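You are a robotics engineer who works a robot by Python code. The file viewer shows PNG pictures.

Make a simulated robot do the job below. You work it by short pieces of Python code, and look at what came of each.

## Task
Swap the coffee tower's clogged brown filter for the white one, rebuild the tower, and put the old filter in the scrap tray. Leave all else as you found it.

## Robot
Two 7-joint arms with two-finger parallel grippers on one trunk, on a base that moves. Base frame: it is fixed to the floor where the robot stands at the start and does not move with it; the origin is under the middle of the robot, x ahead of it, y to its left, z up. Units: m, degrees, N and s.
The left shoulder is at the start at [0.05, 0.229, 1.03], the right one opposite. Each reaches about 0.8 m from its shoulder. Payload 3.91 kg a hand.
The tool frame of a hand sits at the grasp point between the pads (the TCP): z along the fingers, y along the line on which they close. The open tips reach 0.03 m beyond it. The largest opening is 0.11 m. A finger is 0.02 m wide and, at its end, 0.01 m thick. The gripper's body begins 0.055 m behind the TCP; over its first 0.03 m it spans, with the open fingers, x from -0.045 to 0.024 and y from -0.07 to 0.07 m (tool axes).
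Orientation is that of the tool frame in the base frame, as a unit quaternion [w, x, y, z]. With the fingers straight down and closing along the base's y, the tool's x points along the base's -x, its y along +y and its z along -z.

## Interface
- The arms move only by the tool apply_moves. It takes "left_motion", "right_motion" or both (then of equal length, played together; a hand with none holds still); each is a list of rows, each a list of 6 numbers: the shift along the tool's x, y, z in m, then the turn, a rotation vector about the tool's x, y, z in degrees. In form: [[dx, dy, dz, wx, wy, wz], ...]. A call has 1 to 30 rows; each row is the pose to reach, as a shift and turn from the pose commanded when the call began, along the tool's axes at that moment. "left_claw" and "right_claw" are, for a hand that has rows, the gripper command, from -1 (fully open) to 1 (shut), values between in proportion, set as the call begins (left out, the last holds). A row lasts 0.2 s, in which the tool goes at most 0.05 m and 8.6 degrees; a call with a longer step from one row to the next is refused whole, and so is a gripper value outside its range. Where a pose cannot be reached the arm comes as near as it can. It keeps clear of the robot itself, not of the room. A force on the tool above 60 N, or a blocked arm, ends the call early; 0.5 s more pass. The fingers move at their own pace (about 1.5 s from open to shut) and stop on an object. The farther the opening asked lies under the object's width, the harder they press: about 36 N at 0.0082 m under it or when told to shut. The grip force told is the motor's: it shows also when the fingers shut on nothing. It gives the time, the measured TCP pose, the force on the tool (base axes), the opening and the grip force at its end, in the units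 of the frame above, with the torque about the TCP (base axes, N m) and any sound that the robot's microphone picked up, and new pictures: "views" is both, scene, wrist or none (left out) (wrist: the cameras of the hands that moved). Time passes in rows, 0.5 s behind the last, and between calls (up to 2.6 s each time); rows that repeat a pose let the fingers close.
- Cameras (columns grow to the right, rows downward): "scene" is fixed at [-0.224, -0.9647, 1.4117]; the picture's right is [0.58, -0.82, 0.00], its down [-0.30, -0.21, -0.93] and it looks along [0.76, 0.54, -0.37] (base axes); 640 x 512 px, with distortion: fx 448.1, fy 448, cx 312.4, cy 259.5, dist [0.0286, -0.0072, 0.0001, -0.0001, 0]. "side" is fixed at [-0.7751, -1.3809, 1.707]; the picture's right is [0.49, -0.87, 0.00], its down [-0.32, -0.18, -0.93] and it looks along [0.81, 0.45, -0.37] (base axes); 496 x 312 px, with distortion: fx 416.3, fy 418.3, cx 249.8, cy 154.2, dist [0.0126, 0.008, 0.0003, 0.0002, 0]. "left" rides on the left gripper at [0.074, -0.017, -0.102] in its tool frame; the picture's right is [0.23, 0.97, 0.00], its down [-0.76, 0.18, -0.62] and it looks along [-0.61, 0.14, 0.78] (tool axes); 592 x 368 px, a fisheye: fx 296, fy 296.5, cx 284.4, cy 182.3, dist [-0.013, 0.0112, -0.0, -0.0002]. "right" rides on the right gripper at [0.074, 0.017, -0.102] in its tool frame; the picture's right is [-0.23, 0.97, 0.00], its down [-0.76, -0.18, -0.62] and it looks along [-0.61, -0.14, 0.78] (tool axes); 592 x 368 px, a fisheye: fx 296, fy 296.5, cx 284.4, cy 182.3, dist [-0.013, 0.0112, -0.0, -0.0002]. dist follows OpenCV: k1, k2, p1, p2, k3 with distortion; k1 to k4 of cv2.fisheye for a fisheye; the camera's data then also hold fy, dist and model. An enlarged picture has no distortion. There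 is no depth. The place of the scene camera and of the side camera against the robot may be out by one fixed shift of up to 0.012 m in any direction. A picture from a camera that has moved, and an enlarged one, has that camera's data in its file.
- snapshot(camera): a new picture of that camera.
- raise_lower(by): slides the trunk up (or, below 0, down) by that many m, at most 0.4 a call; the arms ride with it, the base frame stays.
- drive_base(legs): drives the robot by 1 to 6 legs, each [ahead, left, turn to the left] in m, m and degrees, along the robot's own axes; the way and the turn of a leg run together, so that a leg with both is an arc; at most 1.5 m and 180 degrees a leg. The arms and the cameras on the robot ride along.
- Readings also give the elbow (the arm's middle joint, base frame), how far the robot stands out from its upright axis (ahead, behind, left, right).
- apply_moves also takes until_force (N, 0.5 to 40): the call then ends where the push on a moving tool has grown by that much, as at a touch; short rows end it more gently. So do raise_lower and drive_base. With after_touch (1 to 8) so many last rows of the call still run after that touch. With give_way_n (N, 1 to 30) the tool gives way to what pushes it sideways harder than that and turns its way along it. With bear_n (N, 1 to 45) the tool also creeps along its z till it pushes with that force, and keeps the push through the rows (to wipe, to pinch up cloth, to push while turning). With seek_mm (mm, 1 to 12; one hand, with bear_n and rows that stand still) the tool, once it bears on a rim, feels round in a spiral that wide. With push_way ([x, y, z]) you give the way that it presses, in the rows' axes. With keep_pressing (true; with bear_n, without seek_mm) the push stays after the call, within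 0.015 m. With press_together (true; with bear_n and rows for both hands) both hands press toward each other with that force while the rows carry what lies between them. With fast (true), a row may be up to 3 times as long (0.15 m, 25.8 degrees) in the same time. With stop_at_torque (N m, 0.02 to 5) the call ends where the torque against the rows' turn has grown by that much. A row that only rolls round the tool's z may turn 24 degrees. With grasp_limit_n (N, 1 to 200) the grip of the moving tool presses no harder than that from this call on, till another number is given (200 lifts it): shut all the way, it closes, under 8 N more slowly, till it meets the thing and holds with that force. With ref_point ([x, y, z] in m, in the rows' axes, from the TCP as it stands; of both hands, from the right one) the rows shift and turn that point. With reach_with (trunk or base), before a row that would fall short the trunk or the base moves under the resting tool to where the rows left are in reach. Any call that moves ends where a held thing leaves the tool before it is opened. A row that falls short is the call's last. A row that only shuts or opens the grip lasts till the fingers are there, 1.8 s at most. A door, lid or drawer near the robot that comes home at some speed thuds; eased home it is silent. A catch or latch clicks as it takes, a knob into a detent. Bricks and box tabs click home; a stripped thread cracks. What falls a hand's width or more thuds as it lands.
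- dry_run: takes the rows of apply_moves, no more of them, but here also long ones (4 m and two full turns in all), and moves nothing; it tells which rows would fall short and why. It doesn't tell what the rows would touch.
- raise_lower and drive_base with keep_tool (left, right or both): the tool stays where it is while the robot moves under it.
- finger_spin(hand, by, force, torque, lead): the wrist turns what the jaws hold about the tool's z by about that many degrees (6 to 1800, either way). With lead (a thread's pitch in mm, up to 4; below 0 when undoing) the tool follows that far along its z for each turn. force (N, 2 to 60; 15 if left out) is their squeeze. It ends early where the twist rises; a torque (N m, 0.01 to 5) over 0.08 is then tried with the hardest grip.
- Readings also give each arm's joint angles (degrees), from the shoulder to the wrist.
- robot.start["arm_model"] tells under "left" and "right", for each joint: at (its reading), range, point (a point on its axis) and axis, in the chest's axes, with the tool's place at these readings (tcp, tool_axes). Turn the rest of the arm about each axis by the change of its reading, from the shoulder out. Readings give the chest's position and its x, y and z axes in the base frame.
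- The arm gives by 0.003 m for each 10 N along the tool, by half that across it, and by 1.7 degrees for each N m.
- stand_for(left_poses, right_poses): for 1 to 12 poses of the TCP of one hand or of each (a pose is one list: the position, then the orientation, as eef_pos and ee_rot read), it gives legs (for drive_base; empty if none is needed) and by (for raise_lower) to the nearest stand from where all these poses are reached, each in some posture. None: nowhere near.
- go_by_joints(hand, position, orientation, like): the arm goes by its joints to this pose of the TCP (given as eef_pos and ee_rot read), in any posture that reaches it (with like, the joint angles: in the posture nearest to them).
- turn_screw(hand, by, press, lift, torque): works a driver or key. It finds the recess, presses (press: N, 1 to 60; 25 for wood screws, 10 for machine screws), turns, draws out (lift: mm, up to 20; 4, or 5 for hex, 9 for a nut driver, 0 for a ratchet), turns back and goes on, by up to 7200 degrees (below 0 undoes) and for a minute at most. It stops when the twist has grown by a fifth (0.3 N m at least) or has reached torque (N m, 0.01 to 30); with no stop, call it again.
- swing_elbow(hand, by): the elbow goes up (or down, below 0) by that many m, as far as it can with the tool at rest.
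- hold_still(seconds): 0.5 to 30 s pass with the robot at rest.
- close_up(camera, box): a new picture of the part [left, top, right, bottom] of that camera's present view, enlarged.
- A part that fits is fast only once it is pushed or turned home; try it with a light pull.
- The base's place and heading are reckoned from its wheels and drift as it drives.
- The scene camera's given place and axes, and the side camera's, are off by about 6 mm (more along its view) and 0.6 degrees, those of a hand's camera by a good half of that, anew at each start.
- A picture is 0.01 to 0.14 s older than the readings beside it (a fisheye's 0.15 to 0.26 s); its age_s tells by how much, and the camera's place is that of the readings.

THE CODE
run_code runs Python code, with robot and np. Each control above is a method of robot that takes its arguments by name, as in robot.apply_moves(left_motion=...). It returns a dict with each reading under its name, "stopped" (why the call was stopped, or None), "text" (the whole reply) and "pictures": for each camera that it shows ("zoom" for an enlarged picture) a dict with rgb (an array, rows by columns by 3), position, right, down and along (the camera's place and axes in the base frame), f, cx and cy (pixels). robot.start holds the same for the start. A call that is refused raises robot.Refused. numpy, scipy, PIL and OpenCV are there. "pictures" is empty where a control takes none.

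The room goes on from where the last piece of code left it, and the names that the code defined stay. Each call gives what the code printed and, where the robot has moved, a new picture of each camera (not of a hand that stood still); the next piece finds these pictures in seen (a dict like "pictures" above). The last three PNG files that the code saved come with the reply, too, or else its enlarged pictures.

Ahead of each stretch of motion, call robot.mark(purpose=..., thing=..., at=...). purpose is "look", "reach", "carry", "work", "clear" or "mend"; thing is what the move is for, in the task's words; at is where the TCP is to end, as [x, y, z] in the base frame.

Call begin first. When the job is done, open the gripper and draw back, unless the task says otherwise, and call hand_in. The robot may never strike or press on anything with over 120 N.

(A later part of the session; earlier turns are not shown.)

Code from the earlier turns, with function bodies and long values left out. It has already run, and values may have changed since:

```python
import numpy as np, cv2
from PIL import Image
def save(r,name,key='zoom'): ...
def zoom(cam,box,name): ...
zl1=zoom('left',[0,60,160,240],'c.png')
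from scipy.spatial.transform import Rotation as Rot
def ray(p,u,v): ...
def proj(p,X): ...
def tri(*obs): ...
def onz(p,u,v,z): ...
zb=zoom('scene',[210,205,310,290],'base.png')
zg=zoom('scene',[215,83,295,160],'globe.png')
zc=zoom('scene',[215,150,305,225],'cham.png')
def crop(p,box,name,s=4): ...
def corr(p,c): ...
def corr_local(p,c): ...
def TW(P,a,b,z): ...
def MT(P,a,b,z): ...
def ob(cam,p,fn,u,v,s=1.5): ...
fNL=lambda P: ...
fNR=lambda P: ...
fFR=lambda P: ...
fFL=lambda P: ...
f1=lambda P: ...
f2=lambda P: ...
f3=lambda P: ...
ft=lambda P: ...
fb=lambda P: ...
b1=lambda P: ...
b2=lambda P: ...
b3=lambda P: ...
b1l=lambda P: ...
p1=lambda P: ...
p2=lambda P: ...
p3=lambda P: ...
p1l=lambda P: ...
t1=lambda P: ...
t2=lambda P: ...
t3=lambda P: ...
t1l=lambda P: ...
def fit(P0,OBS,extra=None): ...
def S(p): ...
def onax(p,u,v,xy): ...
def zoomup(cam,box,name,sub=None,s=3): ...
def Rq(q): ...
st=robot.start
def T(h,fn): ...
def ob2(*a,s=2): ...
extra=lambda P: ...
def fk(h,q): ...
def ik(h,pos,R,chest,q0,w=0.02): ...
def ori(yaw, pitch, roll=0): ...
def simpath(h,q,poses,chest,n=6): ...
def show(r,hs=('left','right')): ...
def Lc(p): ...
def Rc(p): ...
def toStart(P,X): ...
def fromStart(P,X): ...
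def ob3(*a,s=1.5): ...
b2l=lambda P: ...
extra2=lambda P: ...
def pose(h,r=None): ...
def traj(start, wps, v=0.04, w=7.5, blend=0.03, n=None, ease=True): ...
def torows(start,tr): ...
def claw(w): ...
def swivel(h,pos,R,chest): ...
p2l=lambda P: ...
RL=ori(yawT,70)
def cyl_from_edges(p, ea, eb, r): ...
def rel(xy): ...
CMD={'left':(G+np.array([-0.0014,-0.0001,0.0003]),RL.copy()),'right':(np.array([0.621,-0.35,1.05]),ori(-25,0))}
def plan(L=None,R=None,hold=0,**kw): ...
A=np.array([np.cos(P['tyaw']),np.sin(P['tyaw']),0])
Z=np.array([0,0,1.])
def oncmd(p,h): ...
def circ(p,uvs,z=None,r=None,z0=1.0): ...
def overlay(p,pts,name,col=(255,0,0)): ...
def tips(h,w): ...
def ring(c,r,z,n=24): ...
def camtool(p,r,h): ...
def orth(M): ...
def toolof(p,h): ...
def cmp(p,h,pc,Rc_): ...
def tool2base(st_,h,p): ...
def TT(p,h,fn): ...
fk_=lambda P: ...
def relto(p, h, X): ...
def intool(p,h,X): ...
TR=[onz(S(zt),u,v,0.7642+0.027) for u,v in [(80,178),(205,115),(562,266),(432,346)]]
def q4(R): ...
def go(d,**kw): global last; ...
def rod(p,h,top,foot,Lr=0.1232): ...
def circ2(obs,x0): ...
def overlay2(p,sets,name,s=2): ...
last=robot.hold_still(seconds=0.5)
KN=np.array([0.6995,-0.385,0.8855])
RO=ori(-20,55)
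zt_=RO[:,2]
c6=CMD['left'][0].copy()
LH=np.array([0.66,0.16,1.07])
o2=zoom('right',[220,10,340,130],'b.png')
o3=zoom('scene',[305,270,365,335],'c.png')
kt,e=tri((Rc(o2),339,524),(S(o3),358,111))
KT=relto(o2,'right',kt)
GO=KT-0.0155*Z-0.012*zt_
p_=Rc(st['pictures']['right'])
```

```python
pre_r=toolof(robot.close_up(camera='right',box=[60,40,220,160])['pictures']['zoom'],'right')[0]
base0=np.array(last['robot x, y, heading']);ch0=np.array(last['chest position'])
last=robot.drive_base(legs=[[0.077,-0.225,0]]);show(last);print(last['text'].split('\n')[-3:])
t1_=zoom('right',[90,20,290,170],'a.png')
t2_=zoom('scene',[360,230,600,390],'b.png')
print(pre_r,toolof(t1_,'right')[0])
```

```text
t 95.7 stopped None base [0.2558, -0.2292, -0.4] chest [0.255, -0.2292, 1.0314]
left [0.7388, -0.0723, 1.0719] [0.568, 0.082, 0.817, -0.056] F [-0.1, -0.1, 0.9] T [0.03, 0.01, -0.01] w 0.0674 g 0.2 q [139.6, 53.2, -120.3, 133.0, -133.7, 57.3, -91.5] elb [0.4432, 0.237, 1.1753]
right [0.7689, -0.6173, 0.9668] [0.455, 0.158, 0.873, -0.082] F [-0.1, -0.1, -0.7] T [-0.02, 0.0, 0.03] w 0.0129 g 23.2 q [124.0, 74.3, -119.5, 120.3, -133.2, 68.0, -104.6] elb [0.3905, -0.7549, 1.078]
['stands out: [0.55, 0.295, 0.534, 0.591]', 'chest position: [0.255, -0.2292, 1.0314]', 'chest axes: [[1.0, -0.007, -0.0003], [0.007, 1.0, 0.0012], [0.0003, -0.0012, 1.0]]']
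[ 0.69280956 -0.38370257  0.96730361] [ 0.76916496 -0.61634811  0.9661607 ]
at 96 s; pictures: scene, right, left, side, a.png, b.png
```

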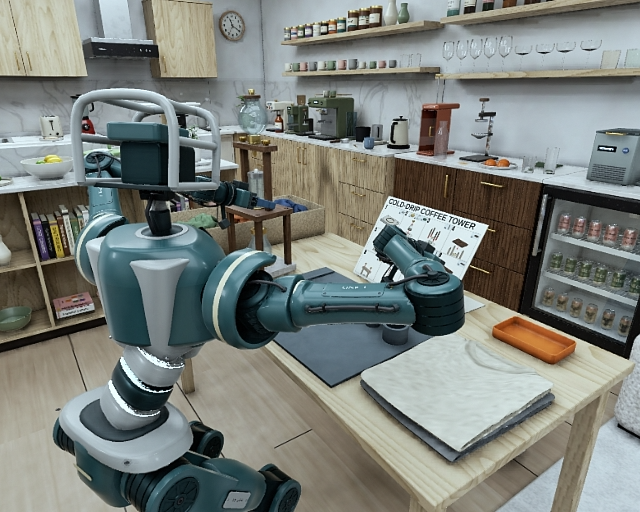

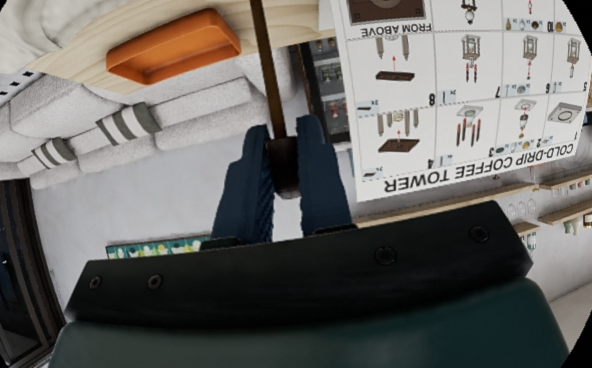

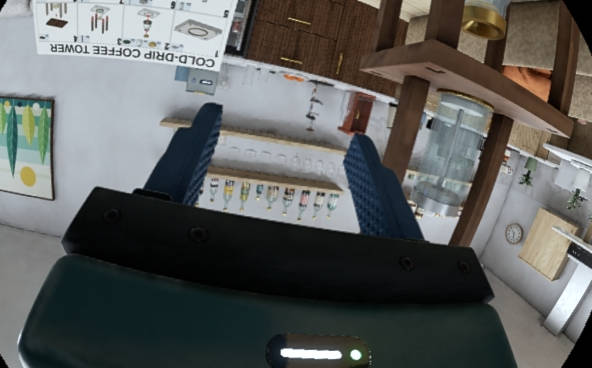

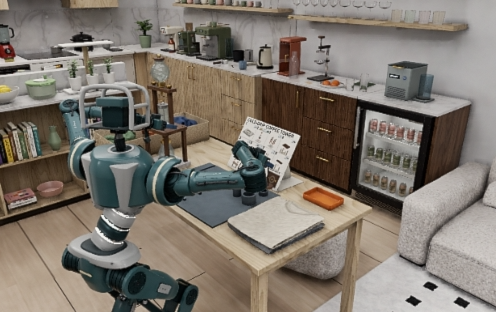

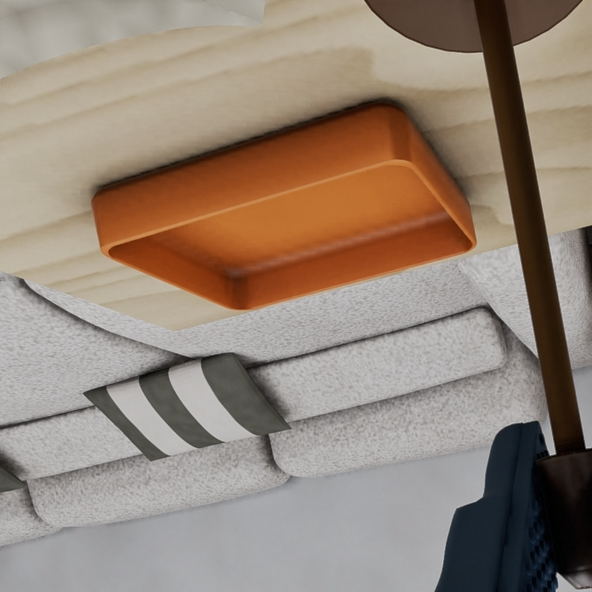

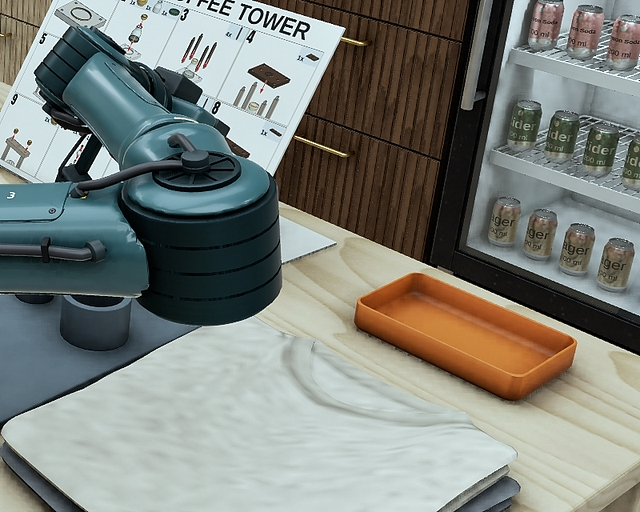

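```python
pm,Rm=pose('right');ptool,Rtool=toolof(t1_,'right')
CMD['right']=((pm+ptool)/2+np.array([0.0015,0.0005,0]),Rot.from_euler('z',-0.4,degrees=True).as_matrix()@RO)
CMD['left']=pose('left')
tc=[onz(Rc(t1_),u,v,0.7912) for u,v in[(404,160),(477,246),(240,310),(101,251)]];print(tc,np.mean(tc,0),np.mean(TR,0))
TC=(np.mean(tc,0)+np.mean(TR,0))/2
RT=ori(-30,55);ztt=RT[:,2]
TG=np.array([TC[0]-0.003,TC[1]+0.004,0])-0.009*np.array([ztt[0],ztt[1],0]);TG[2]=0.8868-0.7681+0.7642+0.003
print(TG)
wp=[([0.82,-0.73,0.967],ori(-25,55)),([TG[0],TG[1],0.955],RT),(TG+0.01*Z,RT)]
dr=robot.dry_run(right_motion=torows(CMD['right'],[(np.array(p),R) for p,R in wp]+[(TG-0.005*Z,RT)]))['text'];print(dr)
if dr.startswith('every') and np.linalg.norm(np.mean(tc,0)-np.mean(TR,0))<0.015:
    robot.mark(purpose='carry',thing="clogged brown filter",at=[float(x) for x in TG])
    go(plan(R=wp,v=0.028,blend=0.025))
    t3_=zoom('scene',[470,260,600,380],'b.png')
```

```text
[array([ 0.9019, -0.7421,  0.7912]), array([ 0.9976, -0.7741,  0.7912]), array([ 0.9453, -0.9274,  0.7912]), array([ 0.8497, -0.8947,  0.7912])] [ 0.923625 -0.834575  0.7912  ] [ 0.92725  -0.833325  0.7912  ]
[ 0.91605284 -0.82626382  0.8859    ]
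every row is in reach
t 99.3 stopped None base [0.255, -0.2282, -0.3] chest [0.2557, -0.2271, 1.0357]
right [0.9161, -0.8288, 0.8956] [0.446, 0.23, 0.857, -0.12] F [-0.1, 0.9, 0.4] T [-0.01, 0.02, 0.0] w 0.0129 g 23.3 q [100.5, 56.1, -117.5, 54.6, -114.1, 32.7, -129.8] elb [0.4883, -0.7062, 1.0615]
  cmd [ 0.9161 -0.8263  0.8959] meas-cmd mm [ 0.  -2.5 -0.3] deg [-0.02  0.02 -0.06]
at 99 s; pictures: scene, right, side, b.png
```

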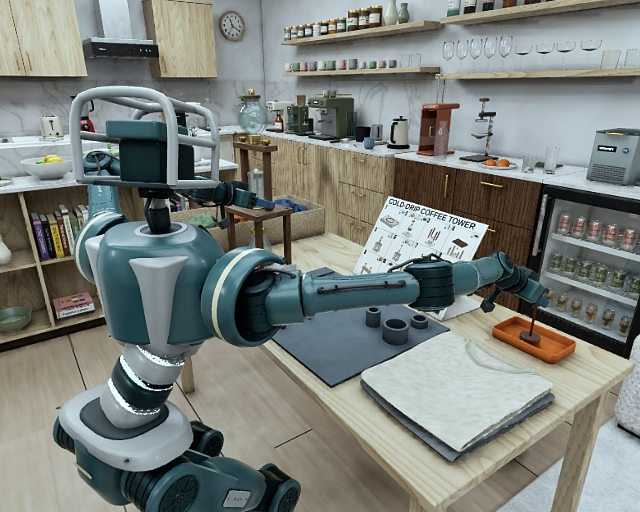

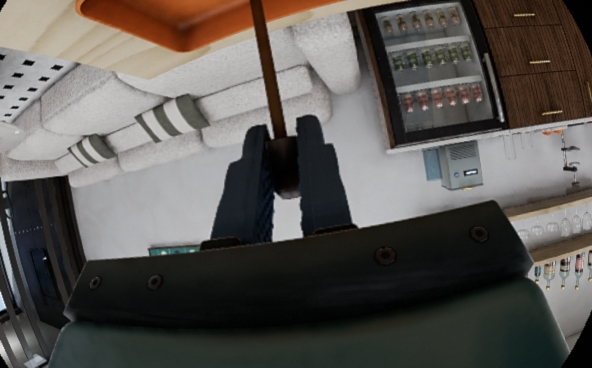

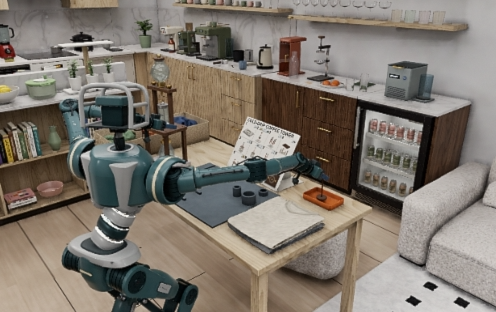

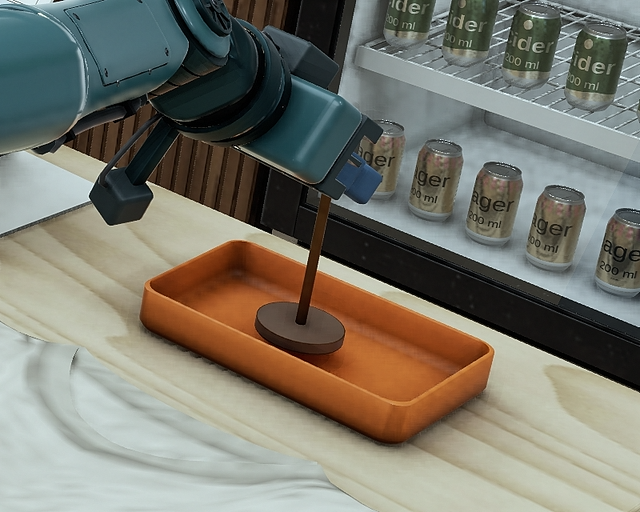

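```python
go(plan(R=[(TG-0.008*Z,RT)],v=0.002,ease=False),until_force=2.5)
t4_=zoom('scene',[490,280,585,370],'a.png')
if last['stopped']:
    c7=CMD['right'][0].copy()
    back=c7-0.14*np.array([np.cos(np.radians(-30)),np.sin(np.radians(-30)),0])+0.10*Z
    robot.mark(purpose='clear',thing="clogged brown filter",at=[float(x) for x in back])
    go(plan(R=[(c7,RT)],hold=1),right_claw=claw(0.06))
    if last['right_gripper_width']>0.035:
        go(plan(R=[(back,RT)],v=0.035),right_claw=-1)
    t5_=zoom('scene',[490,280,585,370],'b.png')
    t6_=zoom('scene',[215,83,300,225],'c.png')
```

```text
t 102.0 stopped stopped in row 10 (right hand): the force on the tool changed by as much as was asked; the commanded pose now lies on the row's line, as far along as the tool got base [0.255, -0.2282, -0.3] chest [0.2549, -0.2281, 1.0293]
right [0.9134, -0.8266, 0.8829] [0.446, 0.229, 0.857, -0.121] F [-0.5, 0.0, 0.4] T [-0.02, -0.03, 0.03] w 0.0129 g 23.0 q [102.3, 55.6, -122.7, 55.5, -114.0, 30.8, -126.5] elb [0.4865, -0.7044, 1.0554]
  cmd [ 0.9161 -0.8263  0.8829] meas-cmd mm [-2.7 -0.3 -0. ] deg [-0.17  0.06 -0.01]
t 103.2 stopped None base [0.255, -0.2282, -0.3] chest [0.255, -0.2281, 1.0293]
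right [0.9139, -0.8269, 0.8825] [0.446, 0.229, 0.857, -0.12] F [-0.3, -0.9, 0.3] T [0.02, 0.02, 0.0] w 0.0599 g 0.0 q [102.2, 55.5, -122.6, 55.2, -113.7, 30.7, -126.7] elb [0.4865, -0.7044, 1.0554]
  cmd [ 0.9161 -0.8263  0.8829] meas-cmd mm [-2.2 -0.6 -0.4] deg [-0.07  0.03  0.04]
t 105.6 stopped None base [0.255, -0.2282, -0.3] chest [0.255, -0.2281, 1.0293]
right [0.795, -0.7596, 0.9827] [0.446, 0.229, 0.857, -0.12] F [-0.1, -0.5, 0.0] T [0.01, 0.0, -0.02] w 0.1097 g 0.0 q [123.9, 78.8, -117.7, 99.5, -128.1, 60.8, -120.4] elb [0.3683, -0.7559, 1.0636]
  cmd [ 0.7948 -0.7563  0.9829] meas-cmd mm [ 0.2 -3.3 -0.2] deg [-0.07  0.03  0.04]
at 106 s; pictures: scene, right, side, a.png, b.png, c.png
```

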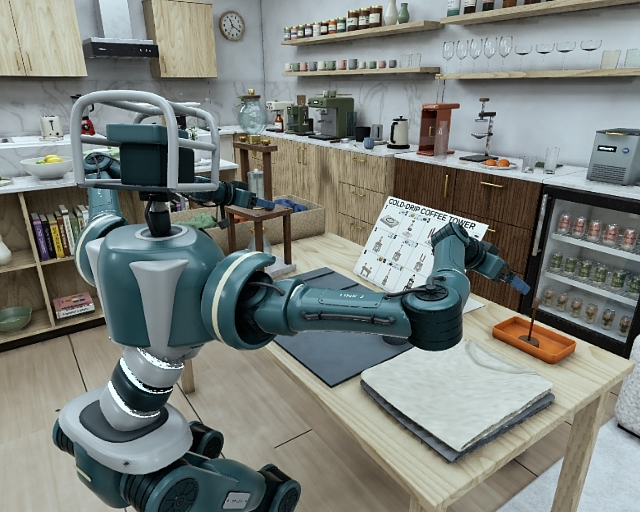

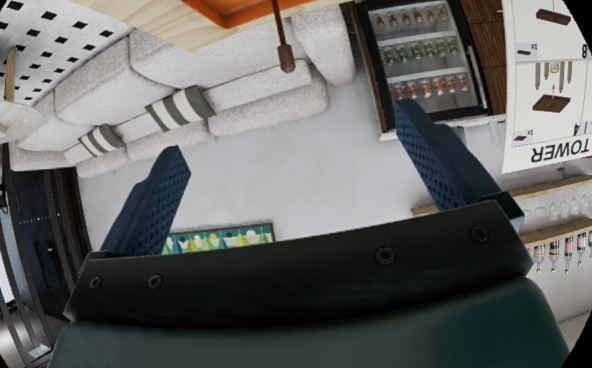

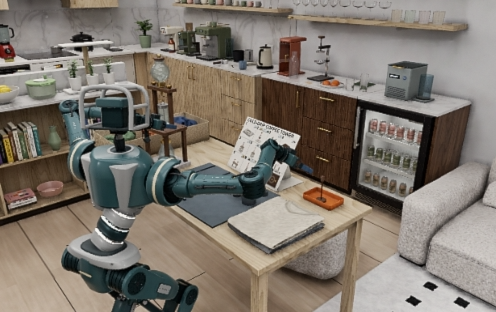

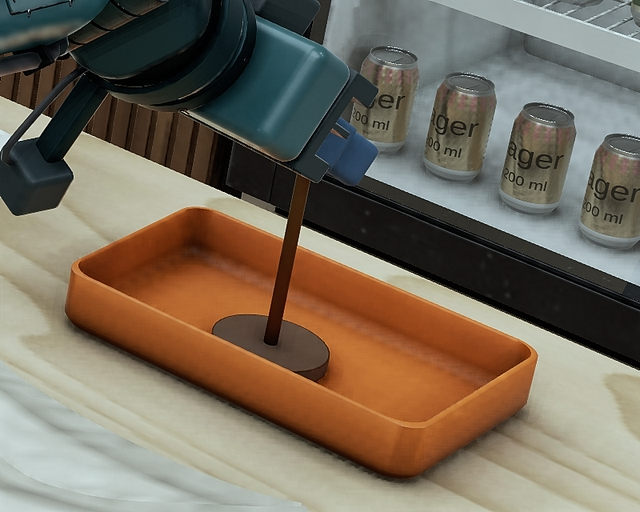

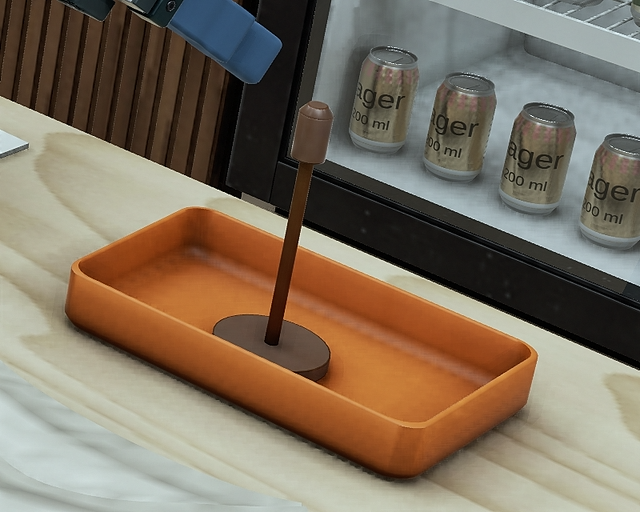

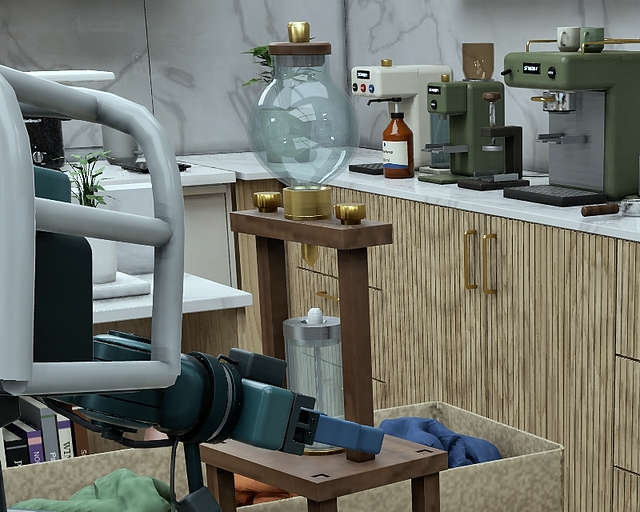

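```python
CMD['left']=pose('left')
LB=CMD['left'][0]+np.array([-0.035,-0.05,0.05])
d=plan(L=[(LB,CMD['left'][1])],v=0.03)
dr=robot.dry_run(**d)['text'];print(dr)
if dr.startswith('every'):
    robot.mark(purpose='clear',thing="coffee tower",at=[float(x) for x in LB])
    go(d,left_claw=-1)
f1_=robot.close_up(camera='scene',box=[215,83,295,160])['pictures']['zoom']
f2_=robot.close_up(camera='scene',box=[215,150,305,225])['pictures']['zoom']
f3_=robot.close_up(camera='scene',box=[210,205,310,290])['pictures']['zoom']
for a,b,n in((zg,f1_,'a.png'),(zc,f2_,'b.png'),(zb,f3_,'c.png')): Image.fromarray(np.hstack([a['rgb'],b['rgb']])).save(n)
```

```text
every row is in reach
t 107.0 stopped None base [0.255, -0.2282, -0.3] chest [0.2549, -0.2281, 1.0293]
left [0.7035, -0.1213, 1.1211] [0.571, 0.081, 0.815, -0.057] F [0.2, -0.2, 0.0] T [0.01, -0.03, 0.01] w 0.1099 g 0.1 q [145.8, 44.1, -112.0, 132.0, -120.3, 64.1, -89.4] elb [0.4464, 0.2026, 1.2201]
  cmd [ 0.703  -0.1216  1.1214] meas-cmd mm [ 0.5  0.3 -0.3] deg [-0.01 -0.09  0.01]
at 107 s; pictures: scene, left, side, a.png, b.png, c.png
```

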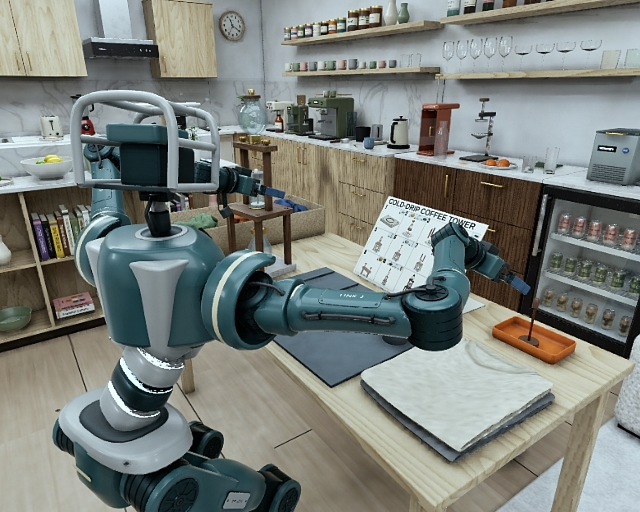

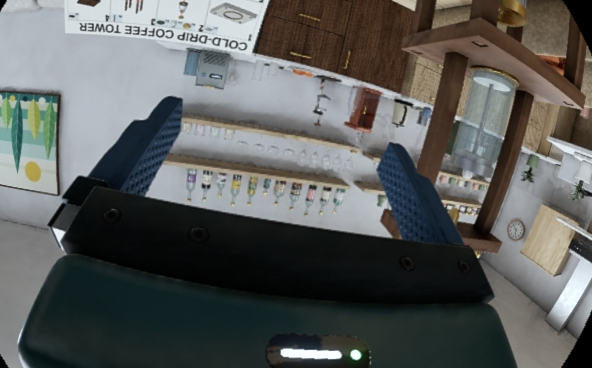

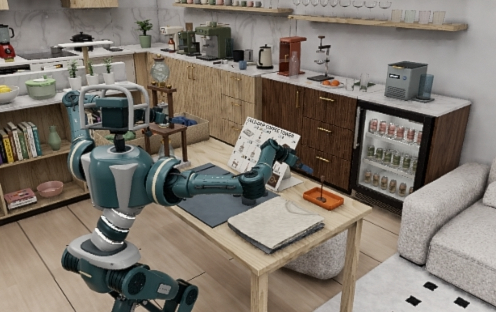

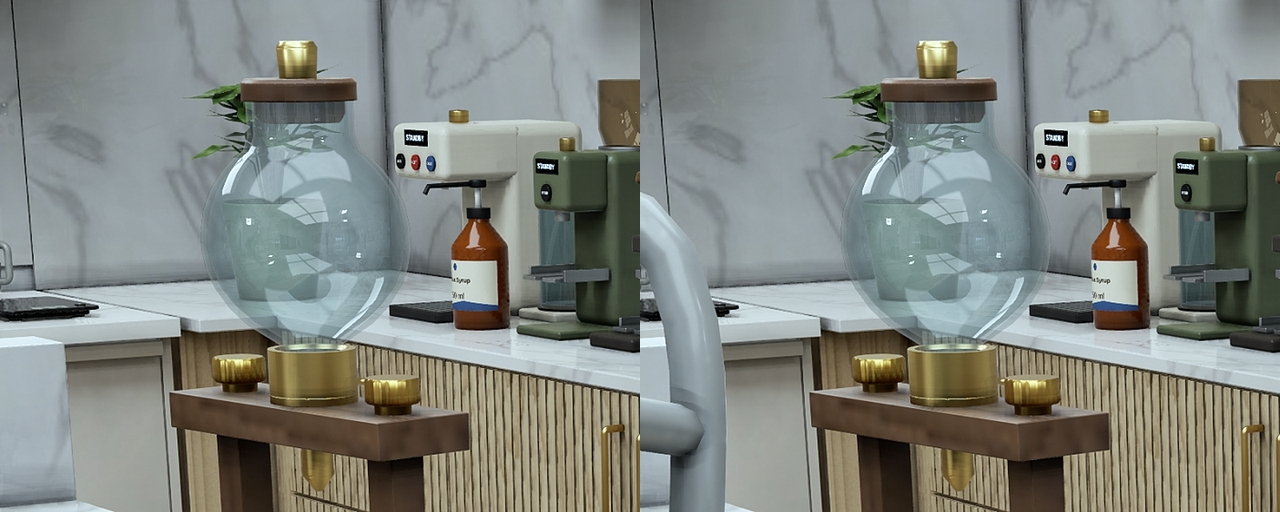

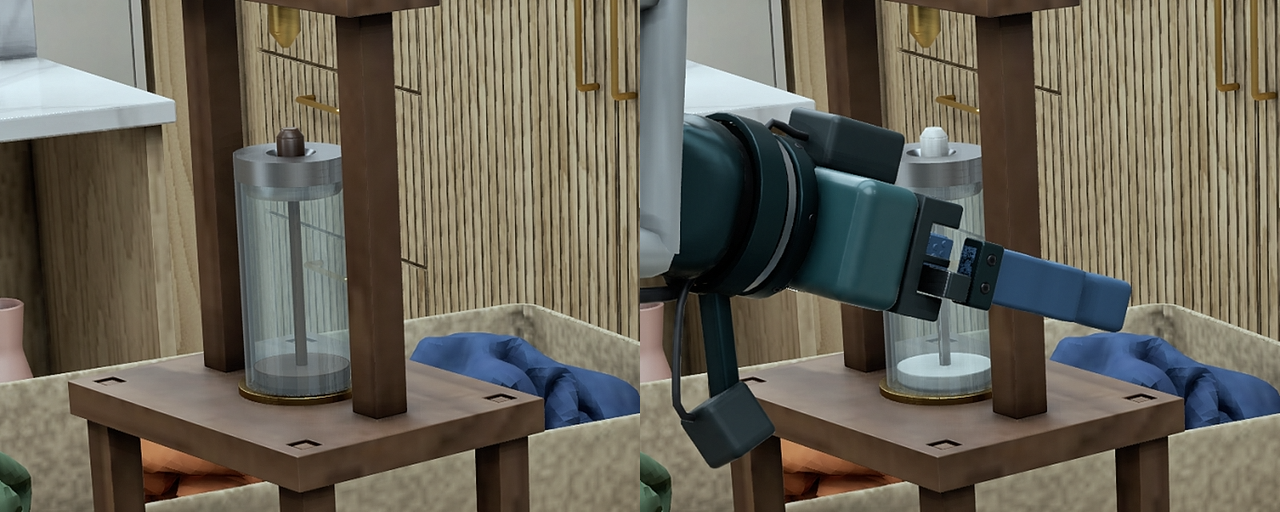

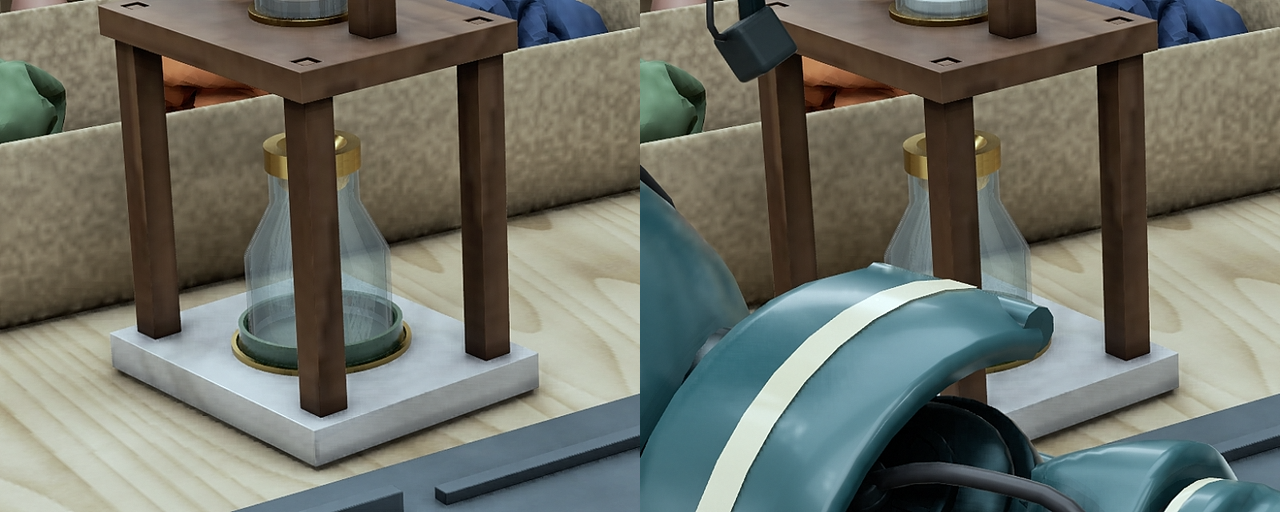

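Request:
hand_in()

```text
Handed in.
```

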